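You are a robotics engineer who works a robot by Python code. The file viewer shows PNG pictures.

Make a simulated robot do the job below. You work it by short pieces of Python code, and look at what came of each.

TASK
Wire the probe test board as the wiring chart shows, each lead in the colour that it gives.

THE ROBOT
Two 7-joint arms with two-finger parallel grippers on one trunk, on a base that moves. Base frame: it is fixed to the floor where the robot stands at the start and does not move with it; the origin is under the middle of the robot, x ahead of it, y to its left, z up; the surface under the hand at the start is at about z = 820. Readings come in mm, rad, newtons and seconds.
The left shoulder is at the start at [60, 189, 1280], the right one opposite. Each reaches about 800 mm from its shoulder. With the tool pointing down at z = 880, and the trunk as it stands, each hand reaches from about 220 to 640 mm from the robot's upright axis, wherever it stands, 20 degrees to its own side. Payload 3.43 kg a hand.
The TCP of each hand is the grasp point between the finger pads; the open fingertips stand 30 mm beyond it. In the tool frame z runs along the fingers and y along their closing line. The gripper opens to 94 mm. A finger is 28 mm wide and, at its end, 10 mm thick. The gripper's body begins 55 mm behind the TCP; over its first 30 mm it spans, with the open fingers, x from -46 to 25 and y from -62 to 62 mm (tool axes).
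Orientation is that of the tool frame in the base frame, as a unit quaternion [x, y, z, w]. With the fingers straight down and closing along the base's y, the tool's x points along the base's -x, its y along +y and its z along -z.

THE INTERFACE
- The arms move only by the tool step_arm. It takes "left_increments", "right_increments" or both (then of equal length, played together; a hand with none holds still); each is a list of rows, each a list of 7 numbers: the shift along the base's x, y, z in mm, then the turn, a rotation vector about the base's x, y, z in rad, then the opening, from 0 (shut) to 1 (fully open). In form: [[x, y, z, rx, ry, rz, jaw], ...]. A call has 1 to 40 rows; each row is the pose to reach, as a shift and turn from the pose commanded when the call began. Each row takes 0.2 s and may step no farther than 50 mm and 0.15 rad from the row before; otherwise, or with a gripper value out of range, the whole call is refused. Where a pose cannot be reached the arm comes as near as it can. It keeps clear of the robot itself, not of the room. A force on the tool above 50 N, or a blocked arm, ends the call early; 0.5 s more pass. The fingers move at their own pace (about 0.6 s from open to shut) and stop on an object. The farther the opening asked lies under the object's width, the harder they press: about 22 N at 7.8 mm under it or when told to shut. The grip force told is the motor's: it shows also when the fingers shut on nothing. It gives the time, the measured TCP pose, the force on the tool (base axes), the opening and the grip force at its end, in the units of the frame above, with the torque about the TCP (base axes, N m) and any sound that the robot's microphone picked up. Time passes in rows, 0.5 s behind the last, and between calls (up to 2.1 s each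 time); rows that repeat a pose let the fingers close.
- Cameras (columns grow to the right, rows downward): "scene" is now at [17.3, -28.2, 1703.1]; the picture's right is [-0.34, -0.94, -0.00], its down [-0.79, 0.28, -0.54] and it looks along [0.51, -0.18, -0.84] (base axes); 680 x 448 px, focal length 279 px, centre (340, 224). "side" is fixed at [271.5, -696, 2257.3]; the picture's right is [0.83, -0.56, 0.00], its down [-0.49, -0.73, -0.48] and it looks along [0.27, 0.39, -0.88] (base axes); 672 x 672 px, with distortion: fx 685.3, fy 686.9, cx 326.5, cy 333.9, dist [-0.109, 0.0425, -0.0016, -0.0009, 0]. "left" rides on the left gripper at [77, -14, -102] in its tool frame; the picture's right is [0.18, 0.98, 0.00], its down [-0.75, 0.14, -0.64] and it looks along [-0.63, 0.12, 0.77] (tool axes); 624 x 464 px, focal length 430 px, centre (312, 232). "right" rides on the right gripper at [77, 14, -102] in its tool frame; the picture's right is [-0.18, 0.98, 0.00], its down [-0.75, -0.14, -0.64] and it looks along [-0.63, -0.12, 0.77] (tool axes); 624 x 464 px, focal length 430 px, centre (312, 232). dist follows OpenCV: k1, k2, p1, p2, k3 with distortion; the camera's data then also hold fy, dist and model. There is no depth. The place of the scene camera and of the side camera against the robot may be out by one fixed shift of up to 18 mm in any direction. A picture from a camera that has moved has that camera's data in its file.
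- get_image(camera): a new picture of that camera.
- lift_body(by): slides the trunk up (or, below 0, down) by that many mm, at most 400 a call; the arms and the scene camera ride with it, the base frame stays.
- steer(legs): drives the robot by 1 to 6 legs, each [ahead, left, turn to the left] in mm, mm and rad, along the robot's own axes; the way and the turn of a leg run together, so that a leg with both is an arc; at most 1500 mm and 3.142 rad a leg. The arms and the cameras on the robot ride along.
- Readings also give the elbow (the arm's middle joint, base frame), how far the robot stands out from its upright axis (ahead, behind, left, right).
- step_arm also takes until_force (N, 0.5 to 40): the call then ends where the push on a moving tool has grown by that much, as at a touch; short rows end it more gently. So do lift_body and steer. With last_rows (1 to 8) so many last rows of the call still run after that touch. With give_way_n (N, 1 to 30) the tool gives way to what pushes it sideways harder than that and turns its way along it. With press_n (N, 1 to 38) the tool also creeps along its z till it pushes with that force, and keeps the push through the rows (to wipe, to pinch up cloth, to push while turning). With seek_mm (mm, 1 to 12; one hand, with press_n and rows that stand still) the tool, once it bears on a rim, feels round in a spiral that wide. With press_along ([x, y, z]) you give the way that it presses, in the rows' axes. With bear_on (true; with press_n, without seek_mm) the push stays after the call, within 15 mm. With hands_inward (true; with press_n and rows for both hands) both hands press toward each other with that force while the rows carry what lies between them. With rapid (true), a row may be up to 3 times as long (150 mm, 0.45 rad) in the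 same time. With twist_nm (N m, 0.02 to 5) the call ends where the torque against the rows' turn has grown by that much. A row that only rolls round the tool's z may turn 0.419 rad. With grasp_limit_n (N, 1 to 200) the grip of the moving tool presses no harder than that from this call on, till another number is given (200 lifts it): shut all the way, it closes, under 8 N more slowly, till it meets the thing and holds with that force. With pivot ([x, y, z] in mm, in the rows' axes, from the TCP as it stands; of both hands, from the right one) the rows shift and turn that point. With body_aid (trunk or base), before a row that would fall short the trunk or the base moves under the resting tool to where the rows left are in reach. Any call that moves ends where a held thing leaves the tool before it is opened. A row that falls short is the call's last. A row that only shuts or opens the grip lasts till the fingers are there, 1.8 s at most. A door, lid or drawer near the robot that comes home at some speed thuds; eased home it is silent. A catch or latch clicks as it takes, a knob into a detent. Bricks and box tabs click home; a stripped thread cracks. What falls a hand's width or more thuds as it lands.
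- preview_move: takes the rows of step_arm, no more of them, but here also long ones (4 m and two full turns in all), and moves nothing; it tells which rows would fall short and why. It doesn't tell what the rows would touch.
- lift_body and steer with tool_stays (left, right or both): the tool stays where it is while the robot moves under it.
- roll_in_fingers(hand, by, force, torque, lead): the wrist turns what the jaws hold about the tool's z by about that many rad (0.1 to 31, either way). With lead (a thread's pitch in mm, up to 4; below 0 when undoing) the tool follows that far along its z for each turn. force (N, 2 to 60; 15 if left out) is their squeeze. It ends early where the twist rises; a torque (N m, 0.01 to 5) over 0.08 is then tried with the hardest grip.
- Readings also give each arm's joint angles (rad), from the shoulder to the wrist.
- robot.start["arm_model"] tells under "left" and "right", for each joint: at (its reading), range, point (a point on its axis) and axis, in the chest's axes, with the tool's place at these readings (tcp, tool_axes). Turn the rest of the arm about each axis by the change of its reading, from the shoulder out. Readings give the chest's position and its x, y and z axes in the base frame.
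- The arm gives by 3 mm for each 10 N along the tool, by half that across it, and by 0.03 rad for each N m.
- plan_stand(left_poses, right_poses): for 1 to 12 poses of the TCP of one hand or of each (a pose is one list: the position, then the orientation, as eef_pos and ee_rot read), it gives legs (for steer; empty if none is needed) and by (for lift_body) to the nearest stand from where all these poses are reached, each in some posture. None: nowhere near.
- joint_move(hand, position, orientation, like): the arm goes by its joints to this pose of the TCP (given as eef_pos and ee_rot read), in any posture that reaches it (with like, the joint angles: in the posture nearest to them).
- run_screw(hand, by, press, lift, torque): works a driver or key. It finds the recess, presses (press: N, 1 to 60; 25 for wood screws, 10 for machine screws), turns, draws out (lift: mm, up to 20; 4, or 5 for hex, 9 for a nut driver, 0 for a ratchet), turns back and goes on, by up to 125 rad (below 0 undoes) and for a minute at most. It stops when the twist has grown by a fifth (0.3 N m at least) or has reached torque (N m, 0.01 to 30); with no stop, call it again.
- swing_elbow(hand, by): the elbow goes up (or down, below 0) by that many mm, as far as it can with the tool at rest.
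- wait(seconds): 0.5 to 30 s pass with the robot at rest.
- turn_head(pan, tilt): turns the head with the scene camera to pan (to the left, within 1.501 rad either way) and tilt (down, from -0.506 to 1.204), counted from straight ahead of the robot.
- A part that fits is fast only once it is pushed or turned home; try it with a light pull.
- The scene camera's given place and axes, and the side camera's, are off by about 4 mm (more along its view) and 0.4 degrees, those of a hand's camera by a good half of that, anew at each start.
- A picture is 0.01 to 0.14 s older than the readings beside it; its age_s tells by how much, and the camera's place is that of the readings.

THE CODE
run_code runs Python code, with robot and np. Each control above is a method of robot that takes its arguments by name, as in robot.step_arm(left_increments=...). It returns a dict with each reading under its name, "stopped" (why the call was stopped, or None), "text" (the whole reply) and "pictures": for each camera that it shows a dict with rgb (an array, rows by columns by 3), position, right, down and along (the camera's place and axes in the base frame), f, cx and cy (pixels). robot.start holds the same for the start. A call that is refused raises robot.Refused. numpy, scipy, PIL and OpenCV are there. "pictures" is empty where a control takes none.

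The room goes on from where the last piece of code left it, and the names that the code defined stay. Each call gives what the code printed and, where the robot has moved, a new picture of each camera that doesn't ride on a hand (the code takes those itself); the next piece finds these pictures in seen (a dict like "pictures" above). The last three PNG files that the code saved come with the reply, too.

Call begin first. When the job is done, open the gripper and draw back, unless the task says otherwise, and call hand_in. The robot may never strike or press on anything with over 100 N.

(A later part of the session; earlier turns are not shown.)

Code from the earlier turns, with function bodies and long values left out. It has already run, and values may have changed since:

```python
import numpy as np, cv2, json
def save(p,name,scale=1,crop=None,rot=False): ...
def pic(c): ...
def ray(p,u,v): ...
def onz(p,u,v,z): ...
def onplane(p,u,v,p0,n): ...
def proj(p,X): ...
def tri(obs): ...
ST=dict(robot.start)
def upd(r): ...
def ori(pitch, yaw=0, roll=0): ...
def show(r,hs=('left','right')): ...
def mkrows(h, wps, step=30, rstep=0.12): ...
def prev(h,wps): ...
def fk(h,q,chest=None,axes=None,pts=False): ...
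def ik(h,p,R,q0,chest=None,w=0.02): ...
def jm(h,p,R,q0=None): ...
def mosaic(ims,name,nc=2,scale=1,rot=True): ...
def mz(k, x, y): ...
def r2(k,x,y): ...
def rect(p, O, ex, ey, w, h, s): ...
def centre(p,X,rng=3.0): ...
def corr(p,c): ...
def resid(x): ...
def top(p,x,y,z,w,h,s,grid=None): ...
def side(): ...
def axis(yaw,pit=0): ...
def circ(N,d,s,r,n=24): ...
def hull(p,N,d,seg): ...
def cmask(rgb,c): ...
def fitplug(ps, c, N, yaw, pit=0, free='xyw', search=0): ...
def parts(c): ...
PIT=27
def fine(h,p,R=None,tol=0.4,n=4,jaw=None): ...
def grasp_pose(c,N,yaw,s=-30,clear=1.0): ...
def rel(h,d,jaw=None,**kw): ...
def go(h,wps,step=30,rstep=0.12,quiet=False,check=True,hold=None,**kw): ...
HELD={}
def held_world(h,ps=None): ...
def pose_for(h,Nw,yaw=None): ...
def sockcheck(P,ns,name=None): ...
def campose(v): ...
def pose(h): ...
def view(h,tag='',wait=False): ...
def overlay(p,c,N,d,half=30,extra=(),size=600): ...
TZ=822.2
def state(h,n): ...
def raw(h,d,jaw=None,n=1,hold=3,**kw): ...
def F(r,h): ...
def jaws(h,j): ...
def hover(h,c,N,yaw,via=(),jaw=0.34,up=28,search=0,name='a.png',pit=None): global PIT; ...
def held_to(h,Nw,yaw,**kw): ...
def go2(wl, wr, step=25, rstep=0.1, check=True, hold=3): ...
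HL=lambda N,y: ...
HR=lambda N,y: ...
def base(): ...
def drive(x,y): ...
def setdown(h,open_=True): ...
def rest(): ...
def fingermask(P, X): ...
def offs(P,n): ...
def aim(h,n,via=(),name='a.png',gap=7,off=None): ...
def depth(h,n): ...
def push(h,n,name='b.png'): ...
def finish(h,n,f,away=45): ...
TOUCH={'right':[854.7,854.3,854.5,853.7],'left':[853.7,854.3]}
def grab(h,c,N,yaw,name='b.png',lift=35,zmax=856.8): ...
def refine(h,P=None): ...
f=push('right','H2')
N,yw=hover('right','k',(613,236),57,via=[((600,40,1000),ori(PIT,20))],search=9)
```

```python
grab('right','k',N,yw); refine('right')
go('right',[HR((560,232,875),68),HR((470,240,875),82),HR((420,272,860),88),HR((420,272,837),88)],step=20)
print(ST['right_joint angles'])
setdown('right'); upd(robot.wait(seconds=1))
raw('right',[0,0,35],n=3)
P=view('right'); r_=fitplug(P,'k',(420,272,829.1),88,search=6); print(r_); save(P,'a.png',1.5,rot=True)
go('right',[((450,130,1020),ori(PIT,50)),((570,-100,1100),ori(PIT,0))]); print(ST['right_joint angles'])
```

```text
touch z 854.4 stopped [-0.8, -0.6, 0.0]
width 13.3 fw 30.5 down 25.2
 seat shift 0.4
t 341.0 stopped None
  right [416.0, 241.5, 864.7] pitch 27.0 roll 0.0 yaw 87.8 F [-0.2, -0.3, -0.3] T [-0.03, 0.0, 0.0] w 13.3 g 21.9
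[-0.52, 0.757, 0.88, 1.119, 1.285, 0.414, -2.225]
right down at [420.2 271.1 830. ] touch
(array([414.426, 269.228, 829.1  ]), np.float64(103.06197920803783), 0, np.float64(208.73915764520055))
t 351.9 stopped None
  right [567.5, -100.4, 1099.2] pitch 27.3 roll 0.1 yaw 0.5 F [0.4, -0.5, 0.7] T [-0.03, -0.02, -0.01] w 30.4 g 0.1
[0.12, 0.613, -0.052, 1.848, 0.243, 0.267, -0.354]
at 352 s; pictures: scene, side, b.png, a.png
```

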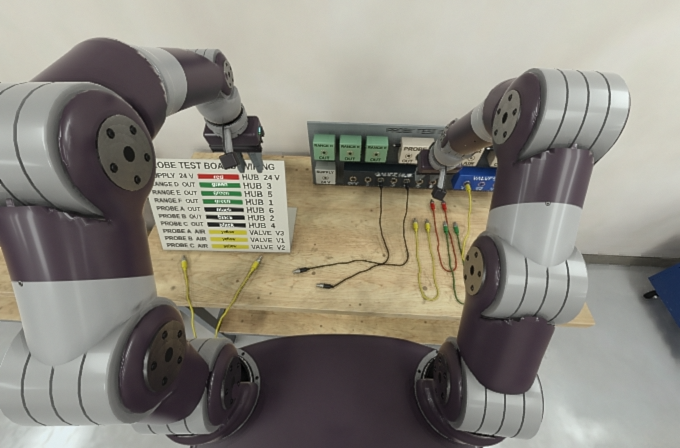

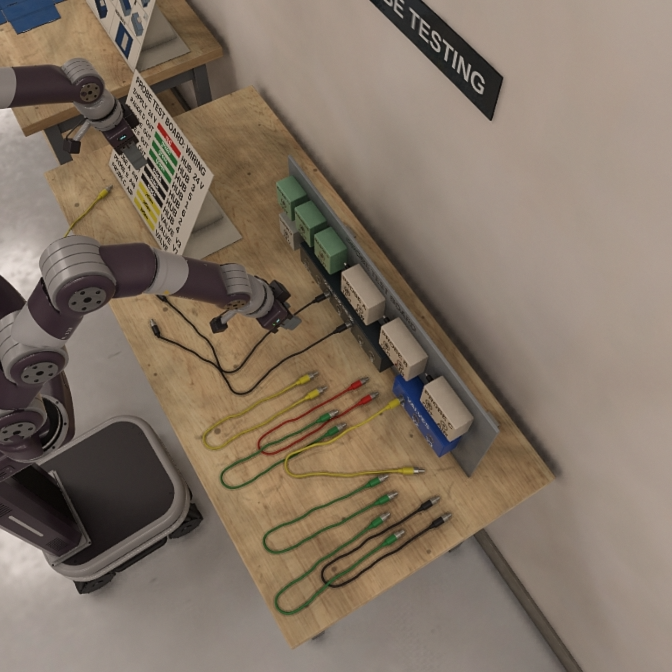

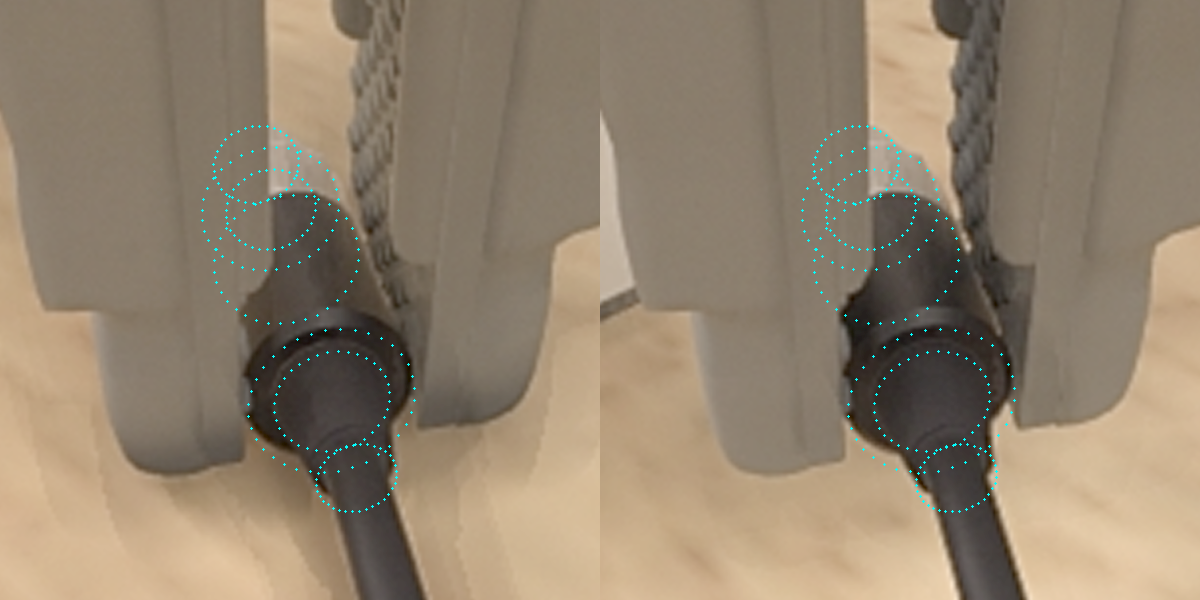

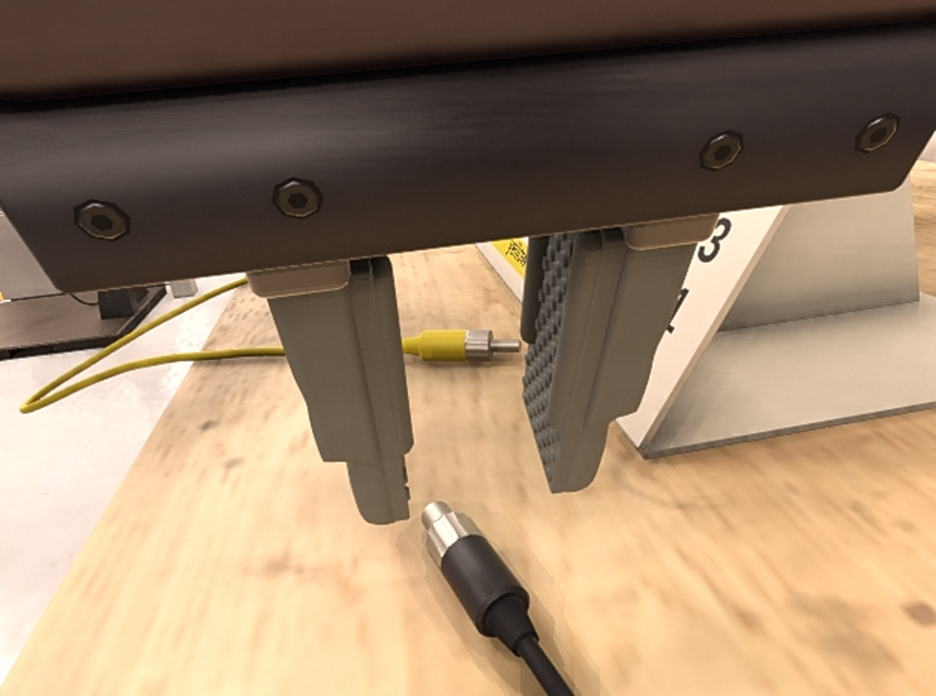

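```python
drive(-10,-240)
b=base()
go2([(np.array([520,-60,1150.]),ori(15,0))],[(np.array([470,-330,1080.]),ori(8,0))])
go('right',[((440,-255,990),ori(3,0),1.0)],quiet=True)
P=view('right'); save(top(P,500,-250,825,260,330,3.5,20),'a.png'); save(P,'b.png',1.8,rot=True)
```

```text
base [-3.3, -236.8, 0.001] None 
t 356.8 stopped None
  left [520.5, -59.5, 1149.8] pitch 14.8 roll -0.2 yaw -0.0 F [0.1, -0.4, -0.3] T [0.01, 0.03, 0.04] w 28.2 g 0.0
  right [469.2, -330.8, 1081.1] pitch 8.0 roll 0.1 yaw 0.1 F [-0.5, 0.4, -0.9] T [0.0, -0.02, 0.02] w 30.4 g 0.1
   [-0.031, 0.201, 0.555, 1.375, -0.005, 0.75, 0.03] [-0.236, 0.567, -0.035, 1.906, -0.058, 0.567, 0.284]
at 359 s; pictures: scene, side, a.png, b.png
```

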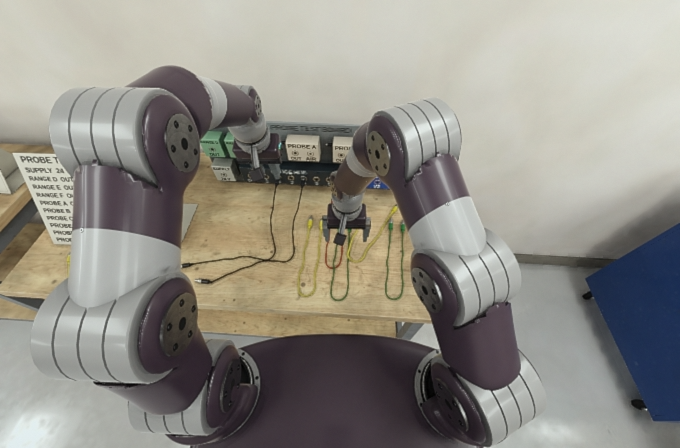

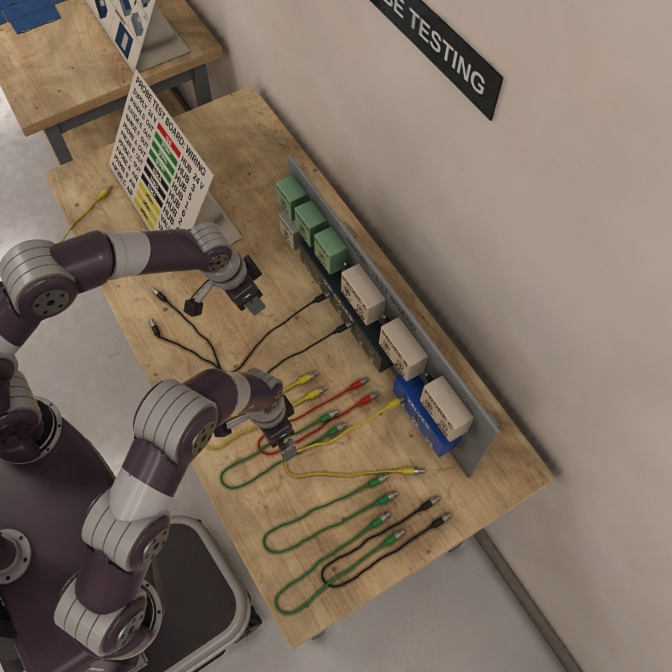

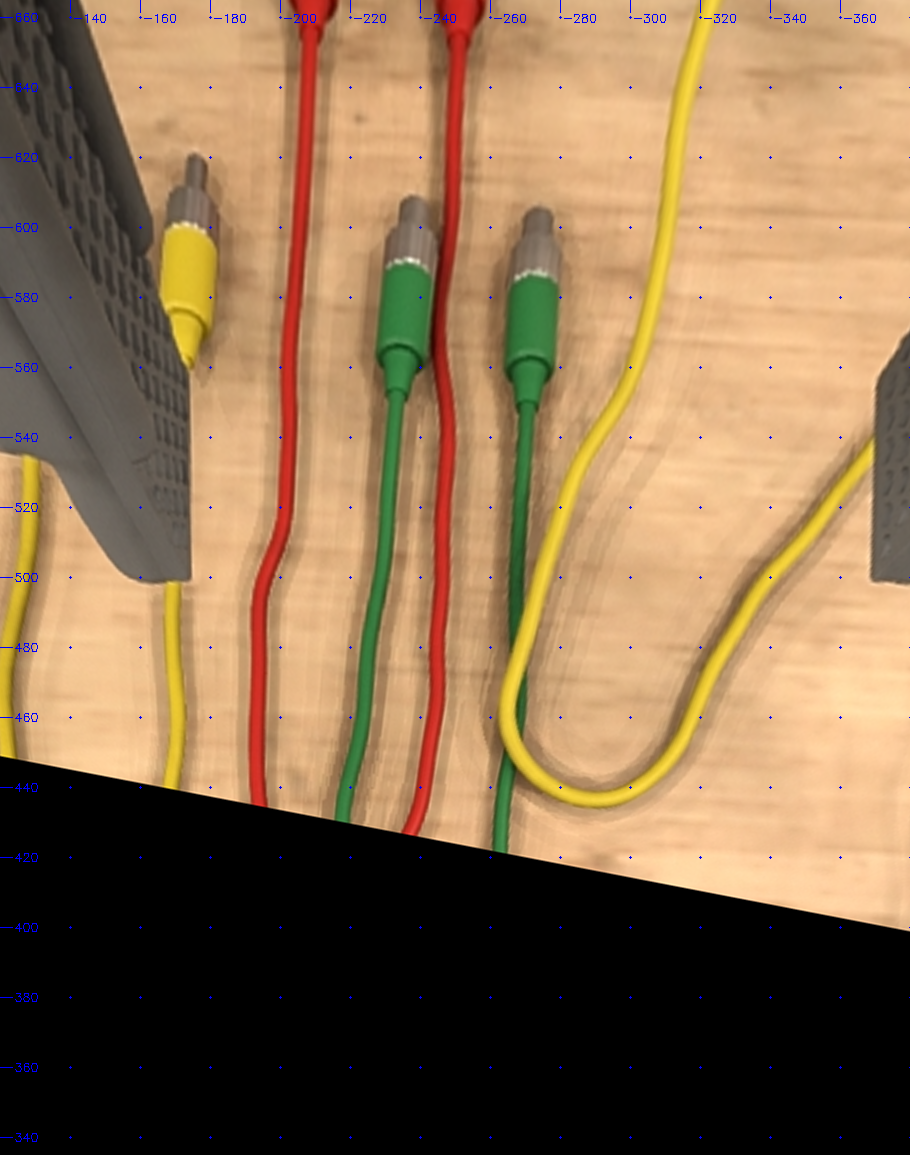

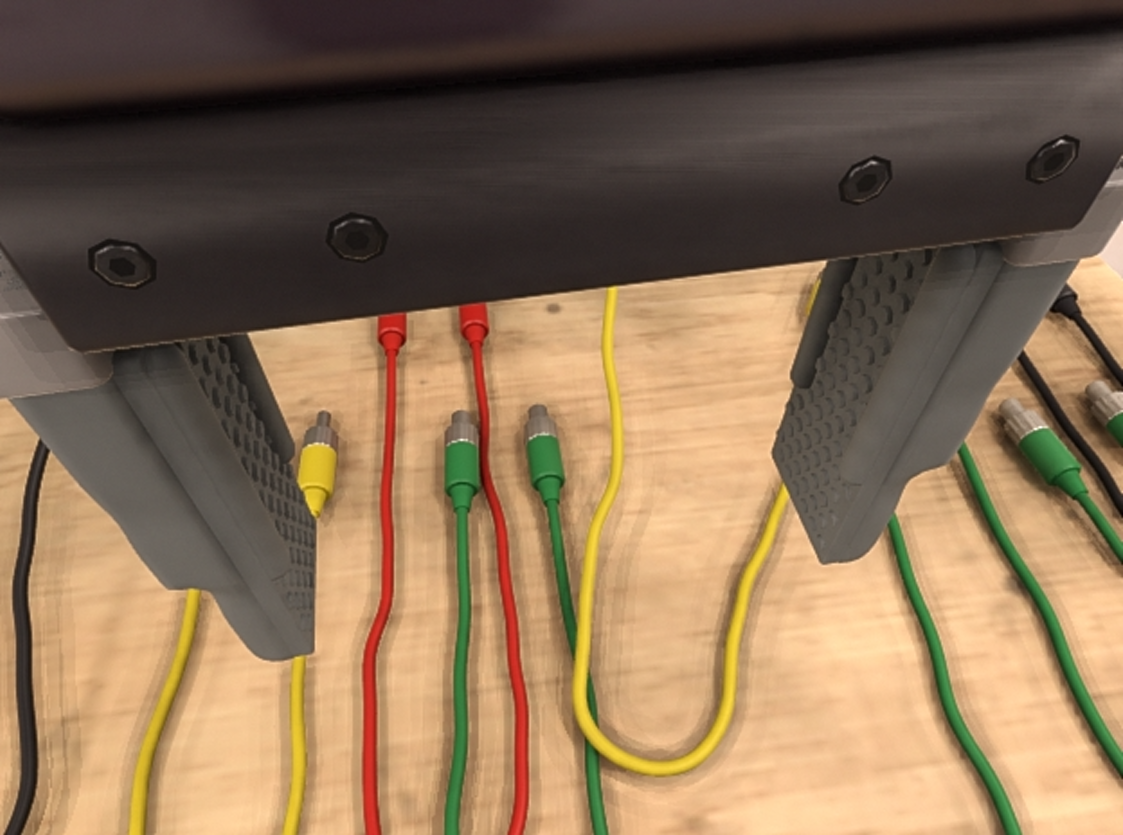

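```python
go('right',[((520,-430,1080),ori(20,0),0.3)],quiet=True)
h='left'
go(h,[((545,-200,980),ori(10,0),0.48),((570,-223,875),ori(8,-3))]); print(ST['left_joint angles'])
print(fine(h,(571,-223,857.0),ori(8,-3),tol=0.6))
r=jaws(h,0.15); print(r['left_gripper_width'],r['left_ft_force']); jaws(h,0.26)
raw(h,[-8,0,40],n=3)
P=view(h); save(top(P,580,-235,826,130,120,7,10),'a.png')
```

```text
t 365.0 stopped None
  left [569.4, -223.8, 875.7] pitch 8.0 roll -0.0 yaw -2.9 F [0.7, 0.0, -0.5] T [0.0, 0.01, 0.01] w 45.3 g 0.0
[-0.347, 1.126, 0.452, 0.784, -0.07, 0.644, 0.347]
[ 0.4  0.6 -0.5]
14.6 [-0.1, 0.0, -0.3]
at 375 s; pictures: scene, side, a.png
```

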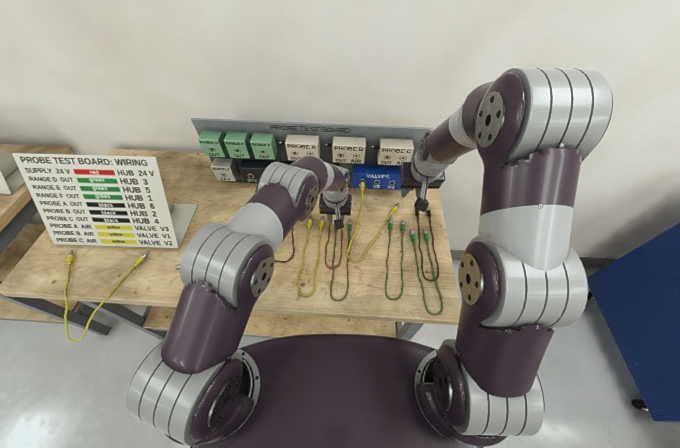

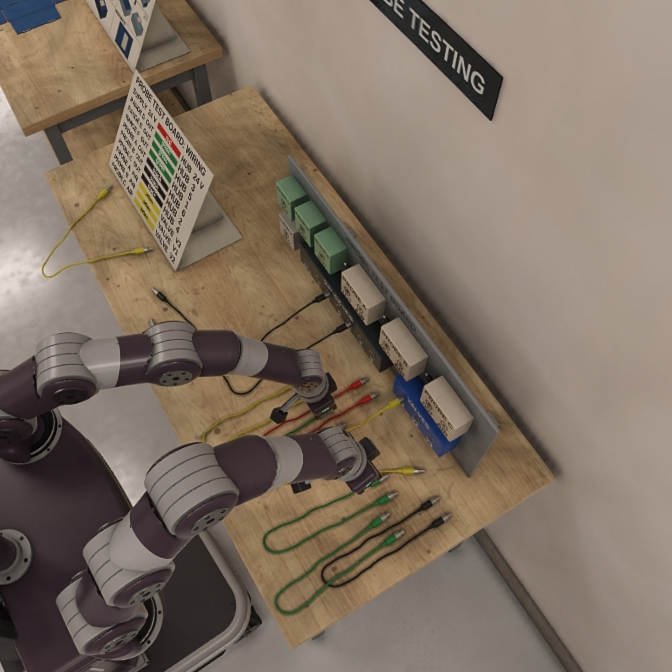

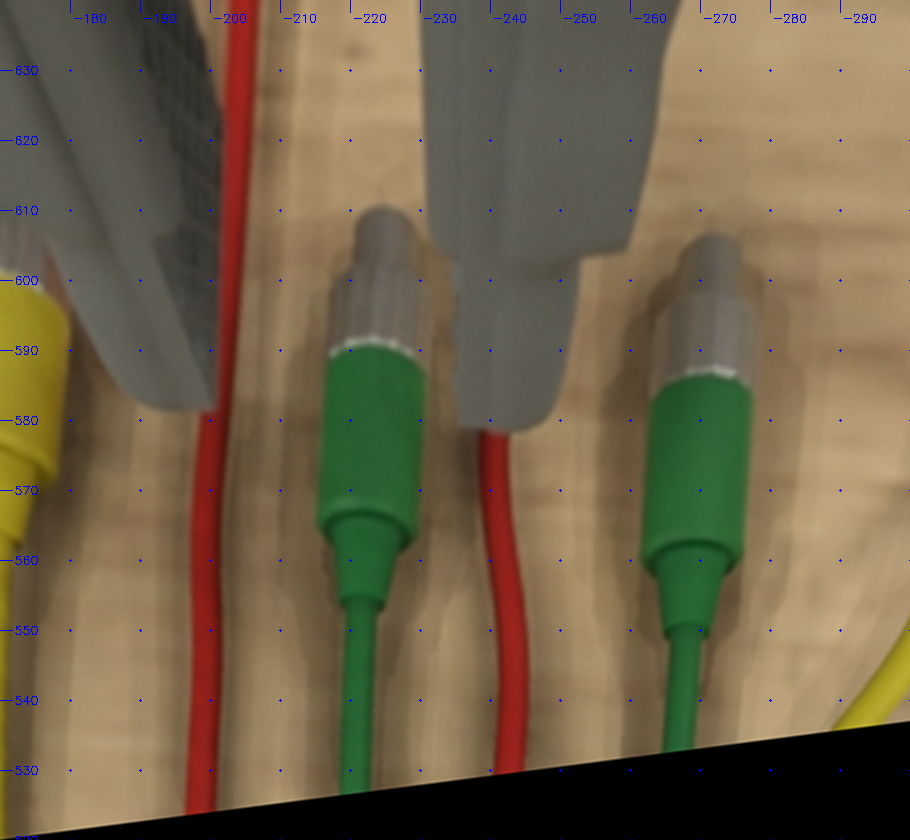

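```python
def grab(h,c,N,yaw,name='b.png',lift=35,zmax=856.8,approach=True):
    p,R=grasp_pose(c,N,yaw,s=-32)
    if approach:
        go(h,[(p+[0,0,16],R)],step=12,quiet=True)
        go(h,[(p+[0,0,4],R)],step=12,quiet=True,check=False)
    r=raw(h,[0,0,-12],n=8,hold=0,until_force=2.5)
    upd(robot.wait(seconds=0.5)); P0=view(h); p0,R0=P0['pose']; z=p0[2]
    print('touch z %.1f'%z,'stopped' if r['stopped'] else 'NO TOUCH',ST[h+'_ft_force'])
    if z>zmax: 
        save(P0,name,2,rot=True); raise RuntimeError('touched too high')
    if r['stopped']: TOUCH[h].append(z)
    down=np.mean(TOUCH[h])-TZ-7.0
    N0,y0,_,sc_=fitplug(P0,c,[N[0],N[1],z-down],yaw)
    d=R0.apply([-1,0,0]); d[2]=0; d/=np.linalg.norm(d)
    fw=np.clip((N0-p0)@d+0.9,29,35)
    raw(h,[0,0,0.4],hold=1)
    r=jaws(h,0); P1=view(h)
    Nt=R0.inv().apply(d*fw+[0,0,-down-0.2]); Nt[1]=0
    dt=R0.inv().apply(d); dt[1]=0; dt/=np.linalg.norm(dt)
    HELD[h]=dict(c=c,N=Nt,d=dt); print('width',r[h+'_gripper_width'],'fw %.1f down %.1f'%(fw,down))
    if not 12<r[h+'_gripper_width']<14.6: 
        save(P1,name,2,rot=True); raise RuntimeError('odd width')
    refine(h,P1)
    raw(h,[0,0,lift],n=3); P2=view(h)
    save(np.hstack([overlay(P1,c,*held_world(h,P1['pose'])),overlay(P2,c,*held_world(h,P2['pose']))]),name)
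N,yw=hover('left','g',(596,-224),-4,jaw=0.1,up=40)
p,R=grasp_pose('g',N,yw,s=-32); pb=p-axis(yw)*32
go(h,[(pb+[0,0,25],R),(pb+[0,0,8],R)],step=12,quiet=True); print(fine(h,pb+[0,0,6],R,tol=0.8))
r=raw(h,[0,0,-12],n=8,hold=0,until_force=2.5); upd(robot.wait(seconds=0.5)); print(pose(h)[0])
save(view(h),'b.png',2,(180,30,440,230),rot=True)
```

```text
left plug [ 593.9 -224.6  829.1] yaw -3.7 score 255 [-0.393, 0.721, 0.96, 0.85, -0.723, 0.209, 0.998]
[-0.3  0.1  0.5]
[ 529.708 -220.604  853.123]
at 385 s; pictures: scene, side, a.png, b.png
```

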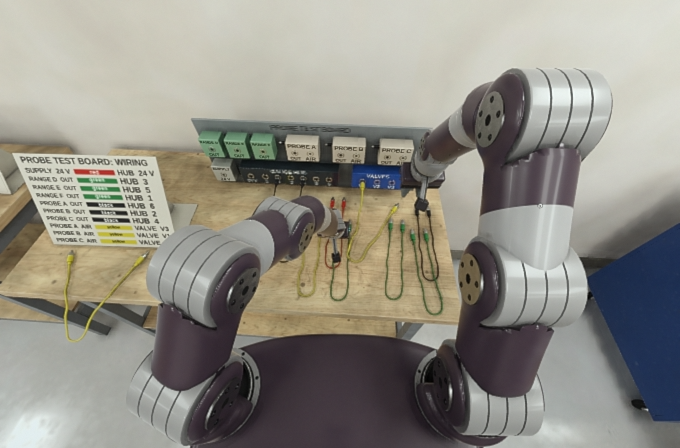

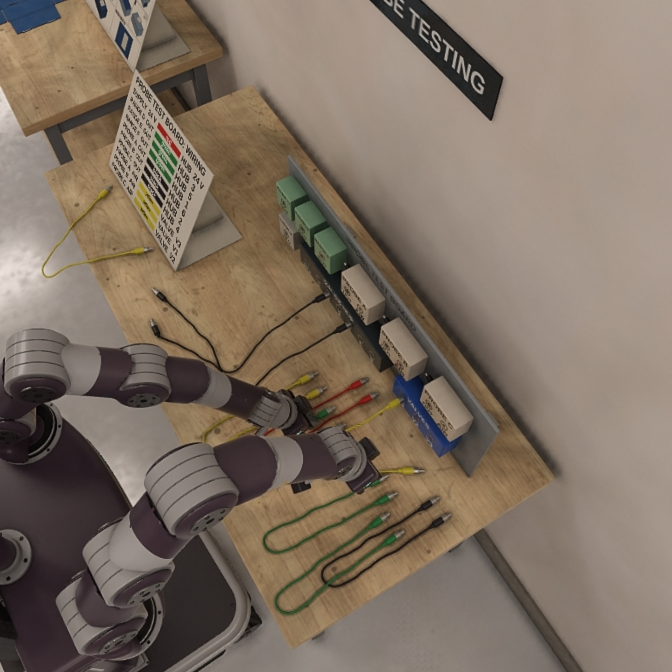

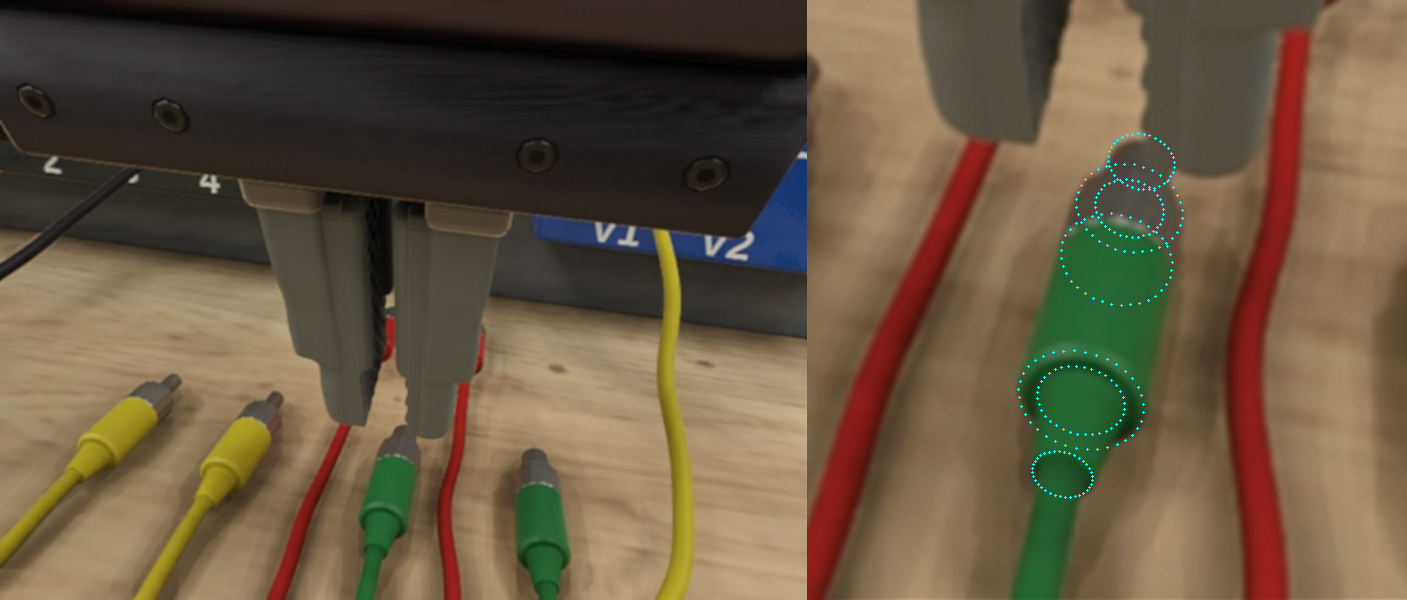

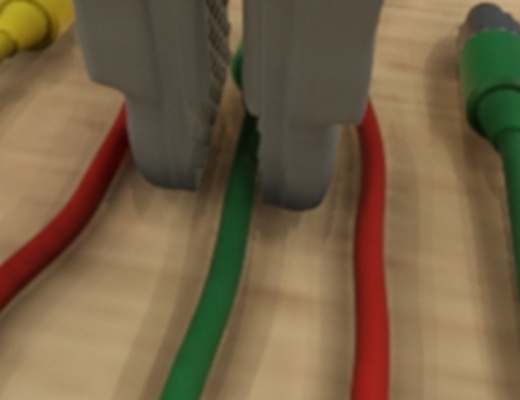

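```python
raw(h,[0,0,1.0],hold=1); jaws(h,0.24)
p0,_=pose(h); d=p-p0; d[2]=0
raw(h,d,n=6); print(pose(h)[0],p)
grab('left','g',N,yw,approach=False)
go('left',[HL((585,-170,900),10),HL((560,-95,960),15)],step=15); print(ST['left_joint angles'])
N,yw=hover('right','g',(591,-271),-3,via=[((540,-300,1000),ori(PIT,0))],jaw=0.22,up=35)
```

```text
[ 560.6   -221.318  854.665] [ 561.993 -222.539  855.7  ]
touch z 853.0 stopped [0.1, 0.6, 1.1]
width 13.6 fw 32.5 down 24.5
 seat shift 0.2
t 396.0 stopped None
  left [527.4, -103.9, 986.4] pitch 26.6 roll 0.1 yaw 14.9 F [0.8, -0.3, -0.6] T [0.01, -0.01, 0.05] w 13.6 g 21.6
[-0.211, 0.236, 1.162, 1.077, -0.716, 0.316, 1.112]
right plug [ 592.3 -285.5  829.1] yaw -40.1 score 225 [-0.379, 0.757, 0.84, 1.014, -1.108, 0.216, 1.489]
at 399 s; pictures: scene, side, b.png, a.png
```

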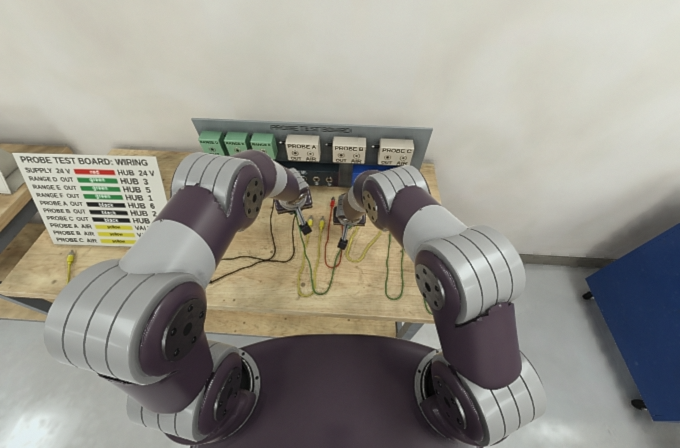

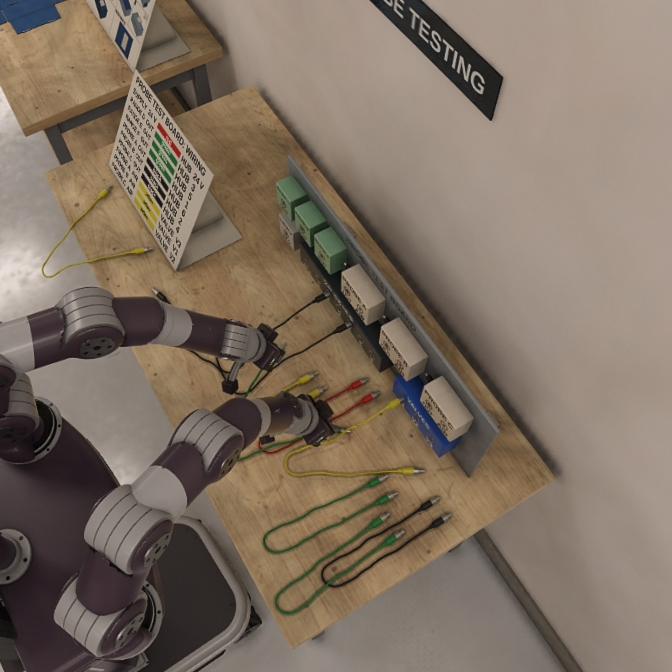

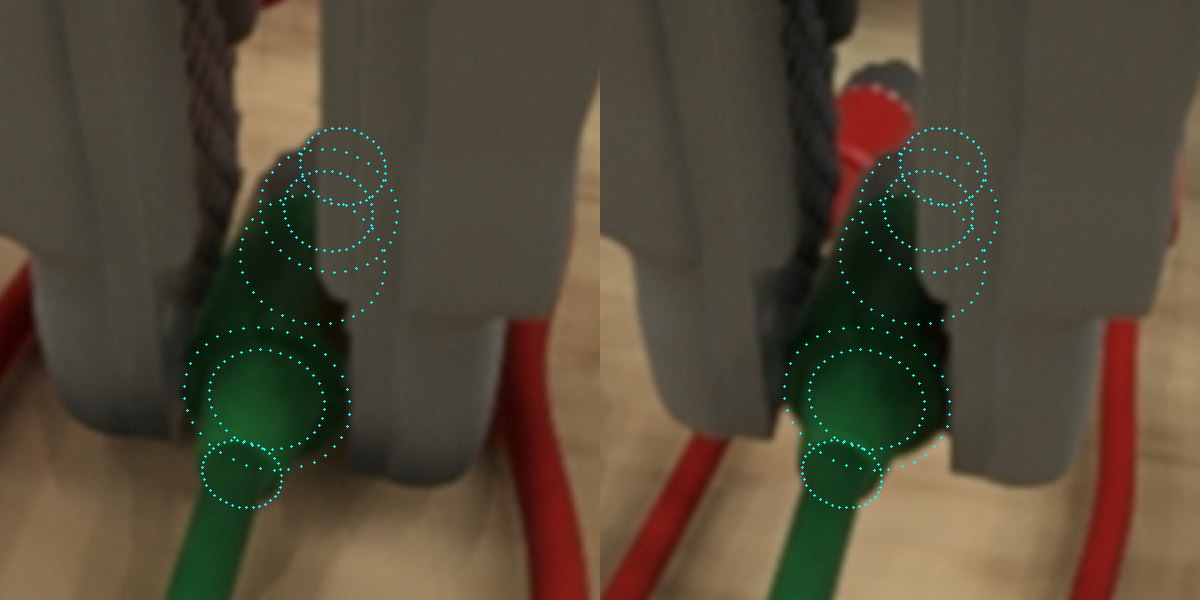

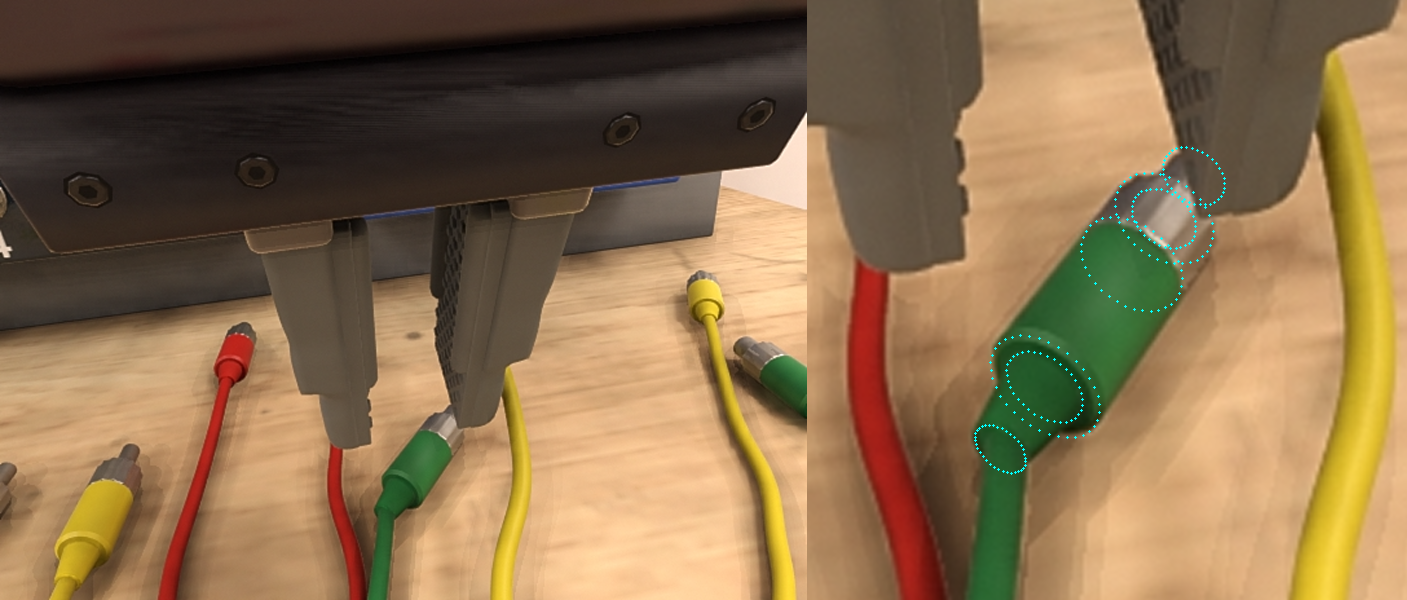

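```python
go('left',[HL((545,-45,975),5)],step=15,quiet=True)
N,yw=hover('right','g',N,yw,jaw=0.24,up=35,search=6)
```

```text
right plug [ 591.2 -285.2  829.1] yaw -41.0 score 227 [-0.473, 0.974, 0.665, 0.806, -0.777, 0.649, 1.801]
at 403 s; pictures: scene, side, a.png
```

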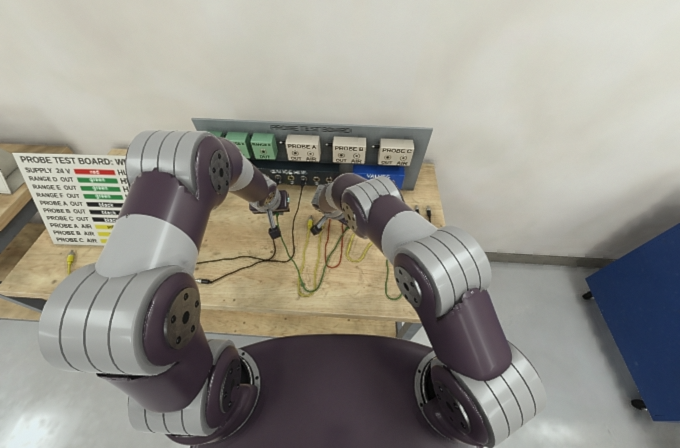

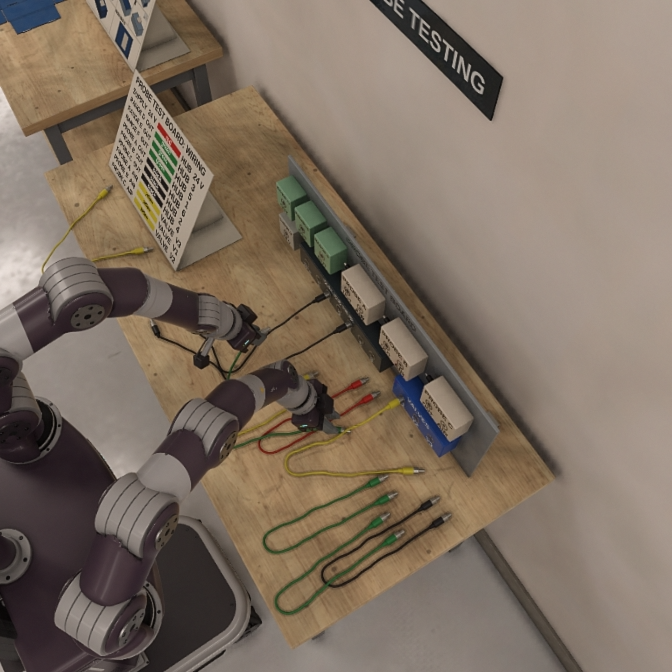

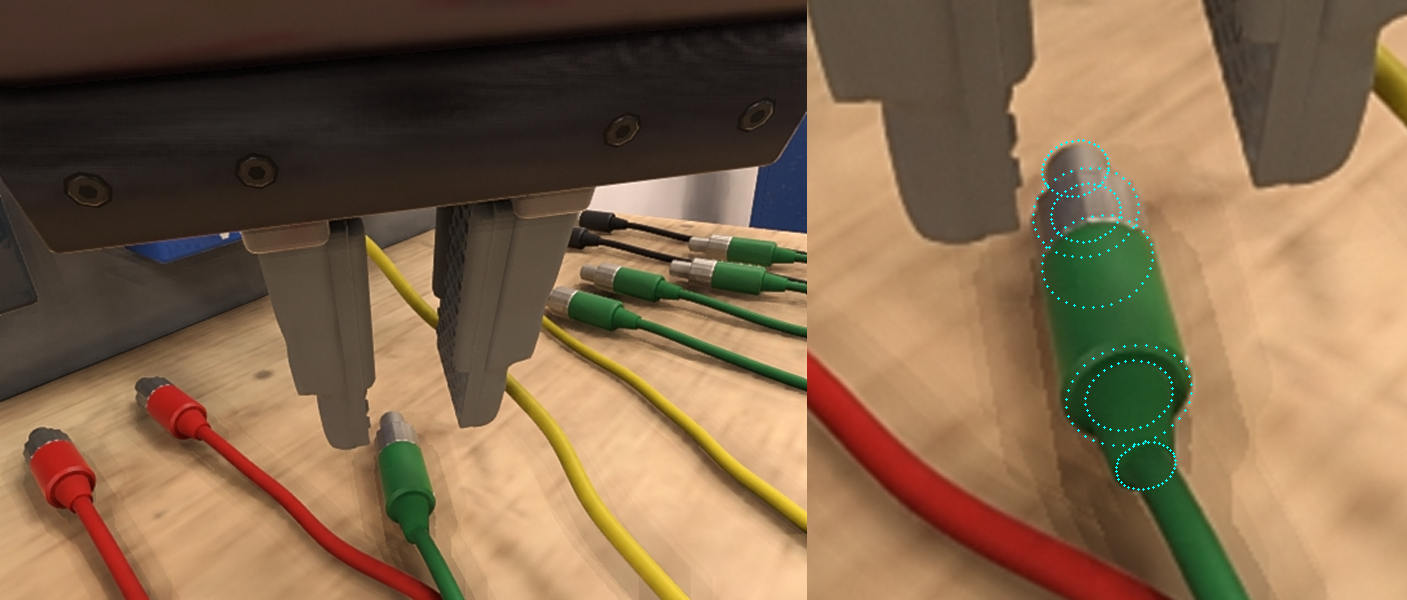

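```python
grab('right','g',N,yw)
go2([HL((560,-50,1020),8),HL((590,-70,1090),8)],[HR((580,-250,940),-20),HR((590,-260,1090),-8)],step=15)
save(pic('side'),'a.png',3,(170,270,450,520)); save(pic('scene'),'c.png',3,(190,130,470,330))
```

```text
touch z 854.6 stopped [0.2, -0.2, 0.0]
width 13.7 fw 32.6 down 25.2
 seat shift -1.6
t 414.2 stopped None
  left [556.9, -76.6, 1115.4] pitch 26.9 roll -0.1 yaw 7.8 F [0.3, 0.1, 0.2] T [-0.02, 0.02, 0.02] w 13.6 g 22.2
  right [560.2, -258.0, 1113.5] pitch 27.0 roll 0.0 yaw -7.9 F [0.0, -0.1, -0.7] T [0.01, 0.0, -0.02] w 13.7 g 22.4
   [-0.105, 0.286, 0.541, 1.449, -0.262, 0.421, 0.452] [-0.408, 0.41, 0.518, 1.267, -0.445, 0.581, 0.88]
at 414 s; pictures: scene, side, b.png, a.png, c.png
```

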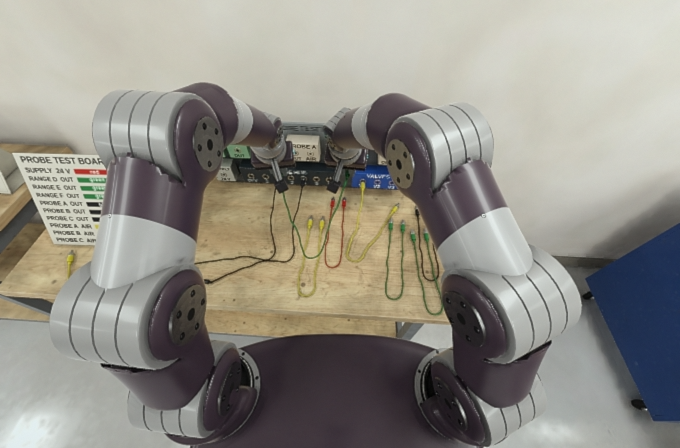

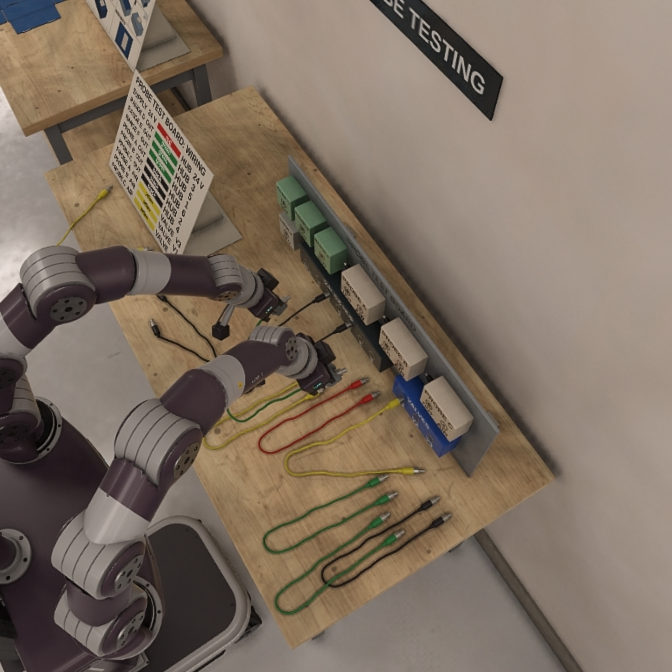

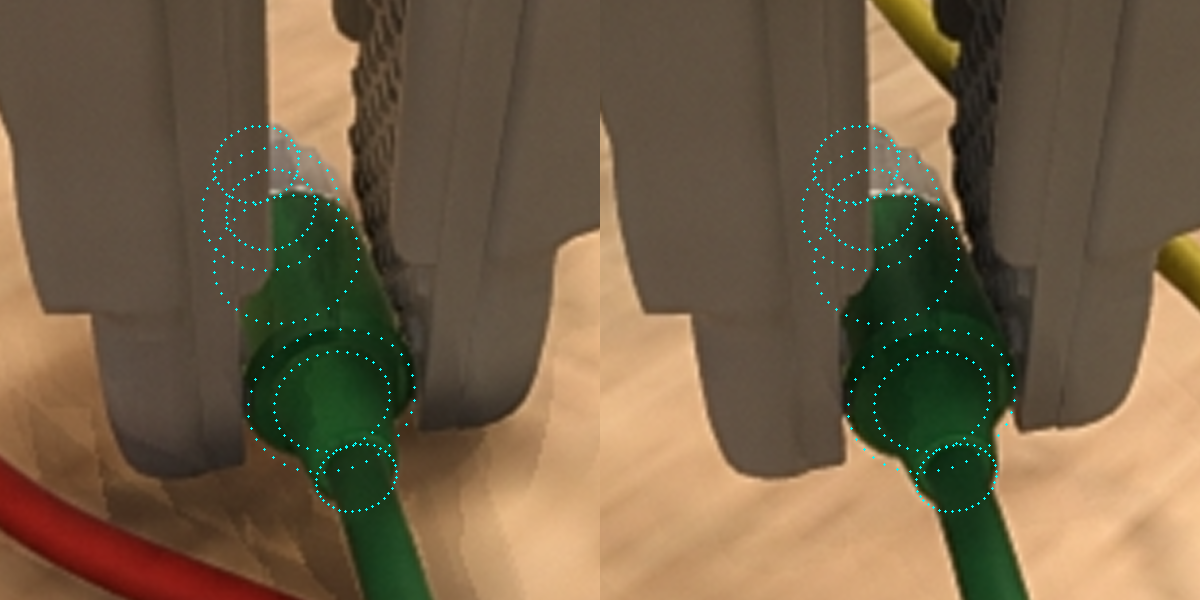

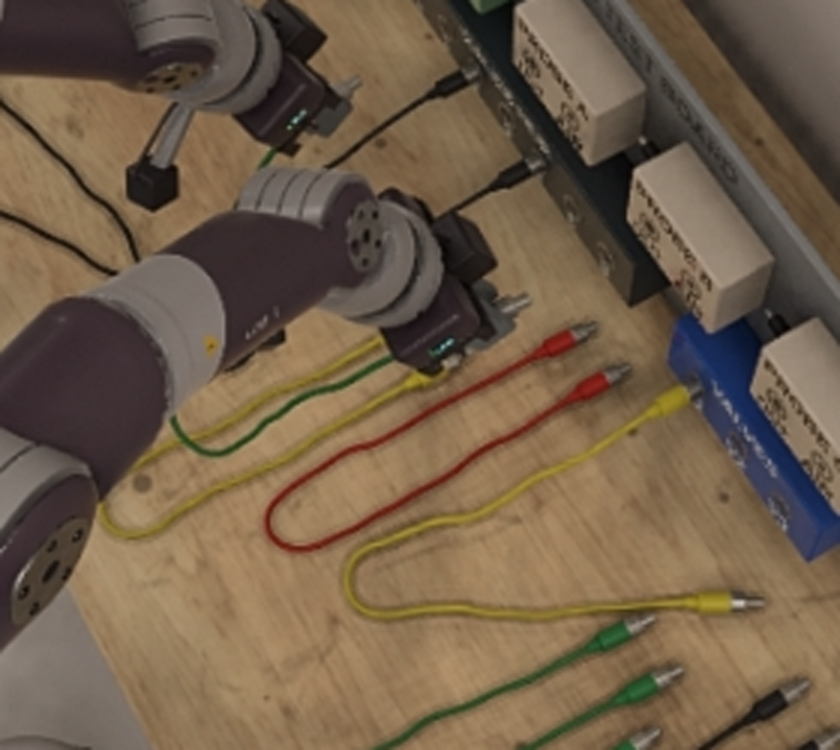

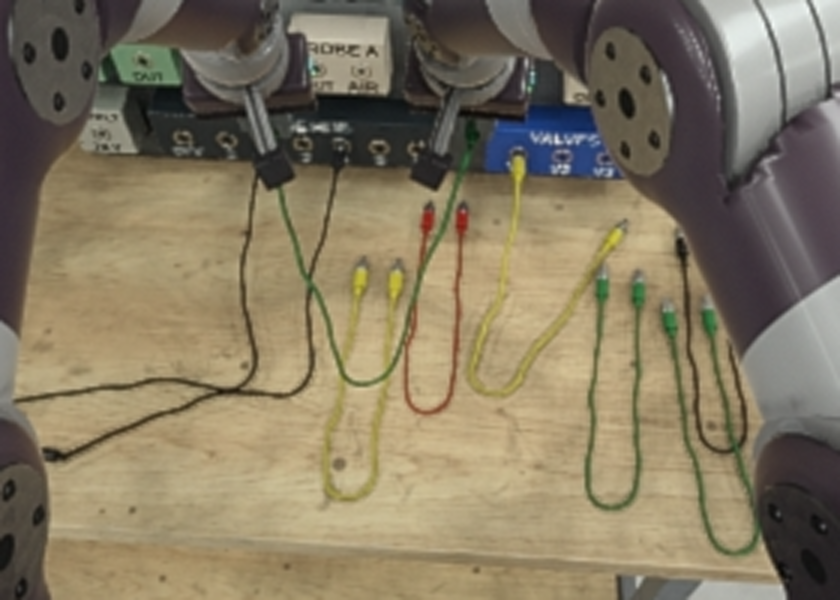

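```python
drive(5,-10)
go2([HL((640,60,1000),0)],[HR((620,-160,1060),-8)],step=20)
aim('left','H1')
```

```text
base [-0.6, -17.7, 0.003] None 
t 419.4 stopped None
  left [605.9, 60.9, 1025.5] pitch 26.8 roll 0.1 yaw 0.1 F [1.0, 0.7, -0.3] T [-0.02, 0.0, -0.02] w 13.6 g 22.2
  right [590.6, -155.7, 1085.7] pitch 26.9 roll 0.2 yaw -8.1 F [-0.9, -0.4, -0.7] T [0.01, 0.01, -0.01] w 13.7 g 21.2
   [-0.262, 0.616, 0.548, 1.19, -0.349, 0.351, 0.56] [-0.124, 0.414, 0.538, 1.351, -0.311, 0.401, 0.534] 
 aim H1 {'H3': [0.7, 0.1, 0.1]} err 0.3 2.5 depth -15.8
 aim H1 {'H3': [0.9, 0.7, 0.1]} err -0.5 0.8 depth -16.7
 aim H1 {'H3': [1.0, 1.2, 0.1]} err -0.2 -0.2 depth -16.6
at 424 s; pictures: scene, side, a.png
```

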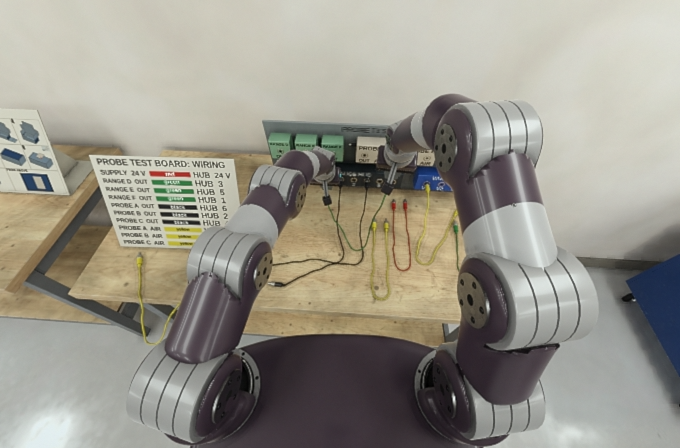

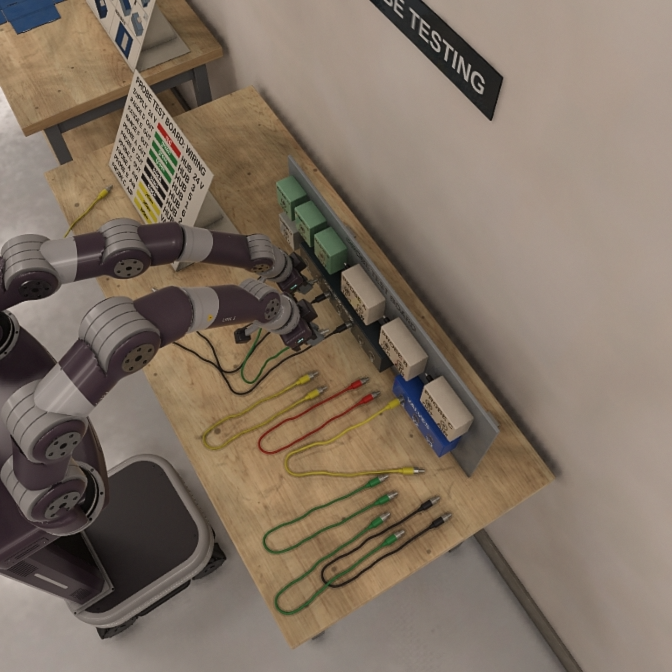

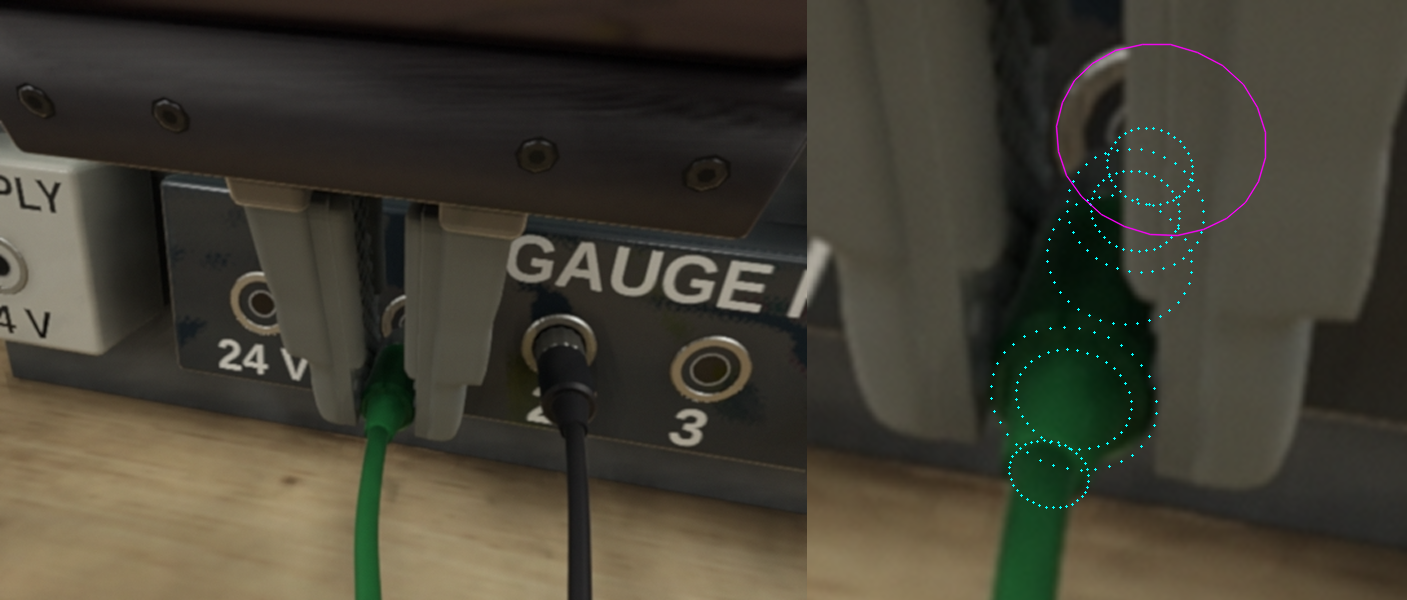

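```python
f=push('left','H1'); finish('left','H1',f)
go('left',[((630,70,1050),None),((560,190,1180),ori(22,0))],quiet=True)
aim('right','F',via=[HR((640,-60,1050),-5)])
```

```text
stage1 depth -6.5 y 0.7 z -0.4 stopped [-0.9, 0.4, 0.0]
   HEARD snap
 stage2 depth -0.1 y 1.0 z -0.4 [-6.89  0.84  2.32] snap True
 pull 7.4 N depth 0.2 -> -1.0
 aim F {'Ao': [-0.6, 0.1, 0.0], 'E': [-0.9, -0.2, 0.1], 'H3': [-0.8, 0.2, 0.1]} err 0.7 -1.3 depth -16.5
 aim F {'Ao': [0.2, -0.2, 0.0], 'E': [-0.4, 0.2, 0.1], 'H3': [0.3, 0.3, 0.1]} err -0.2 -0.0 depth -15.5
at 446 s; pictures: scene, side, b.png, a.png
```

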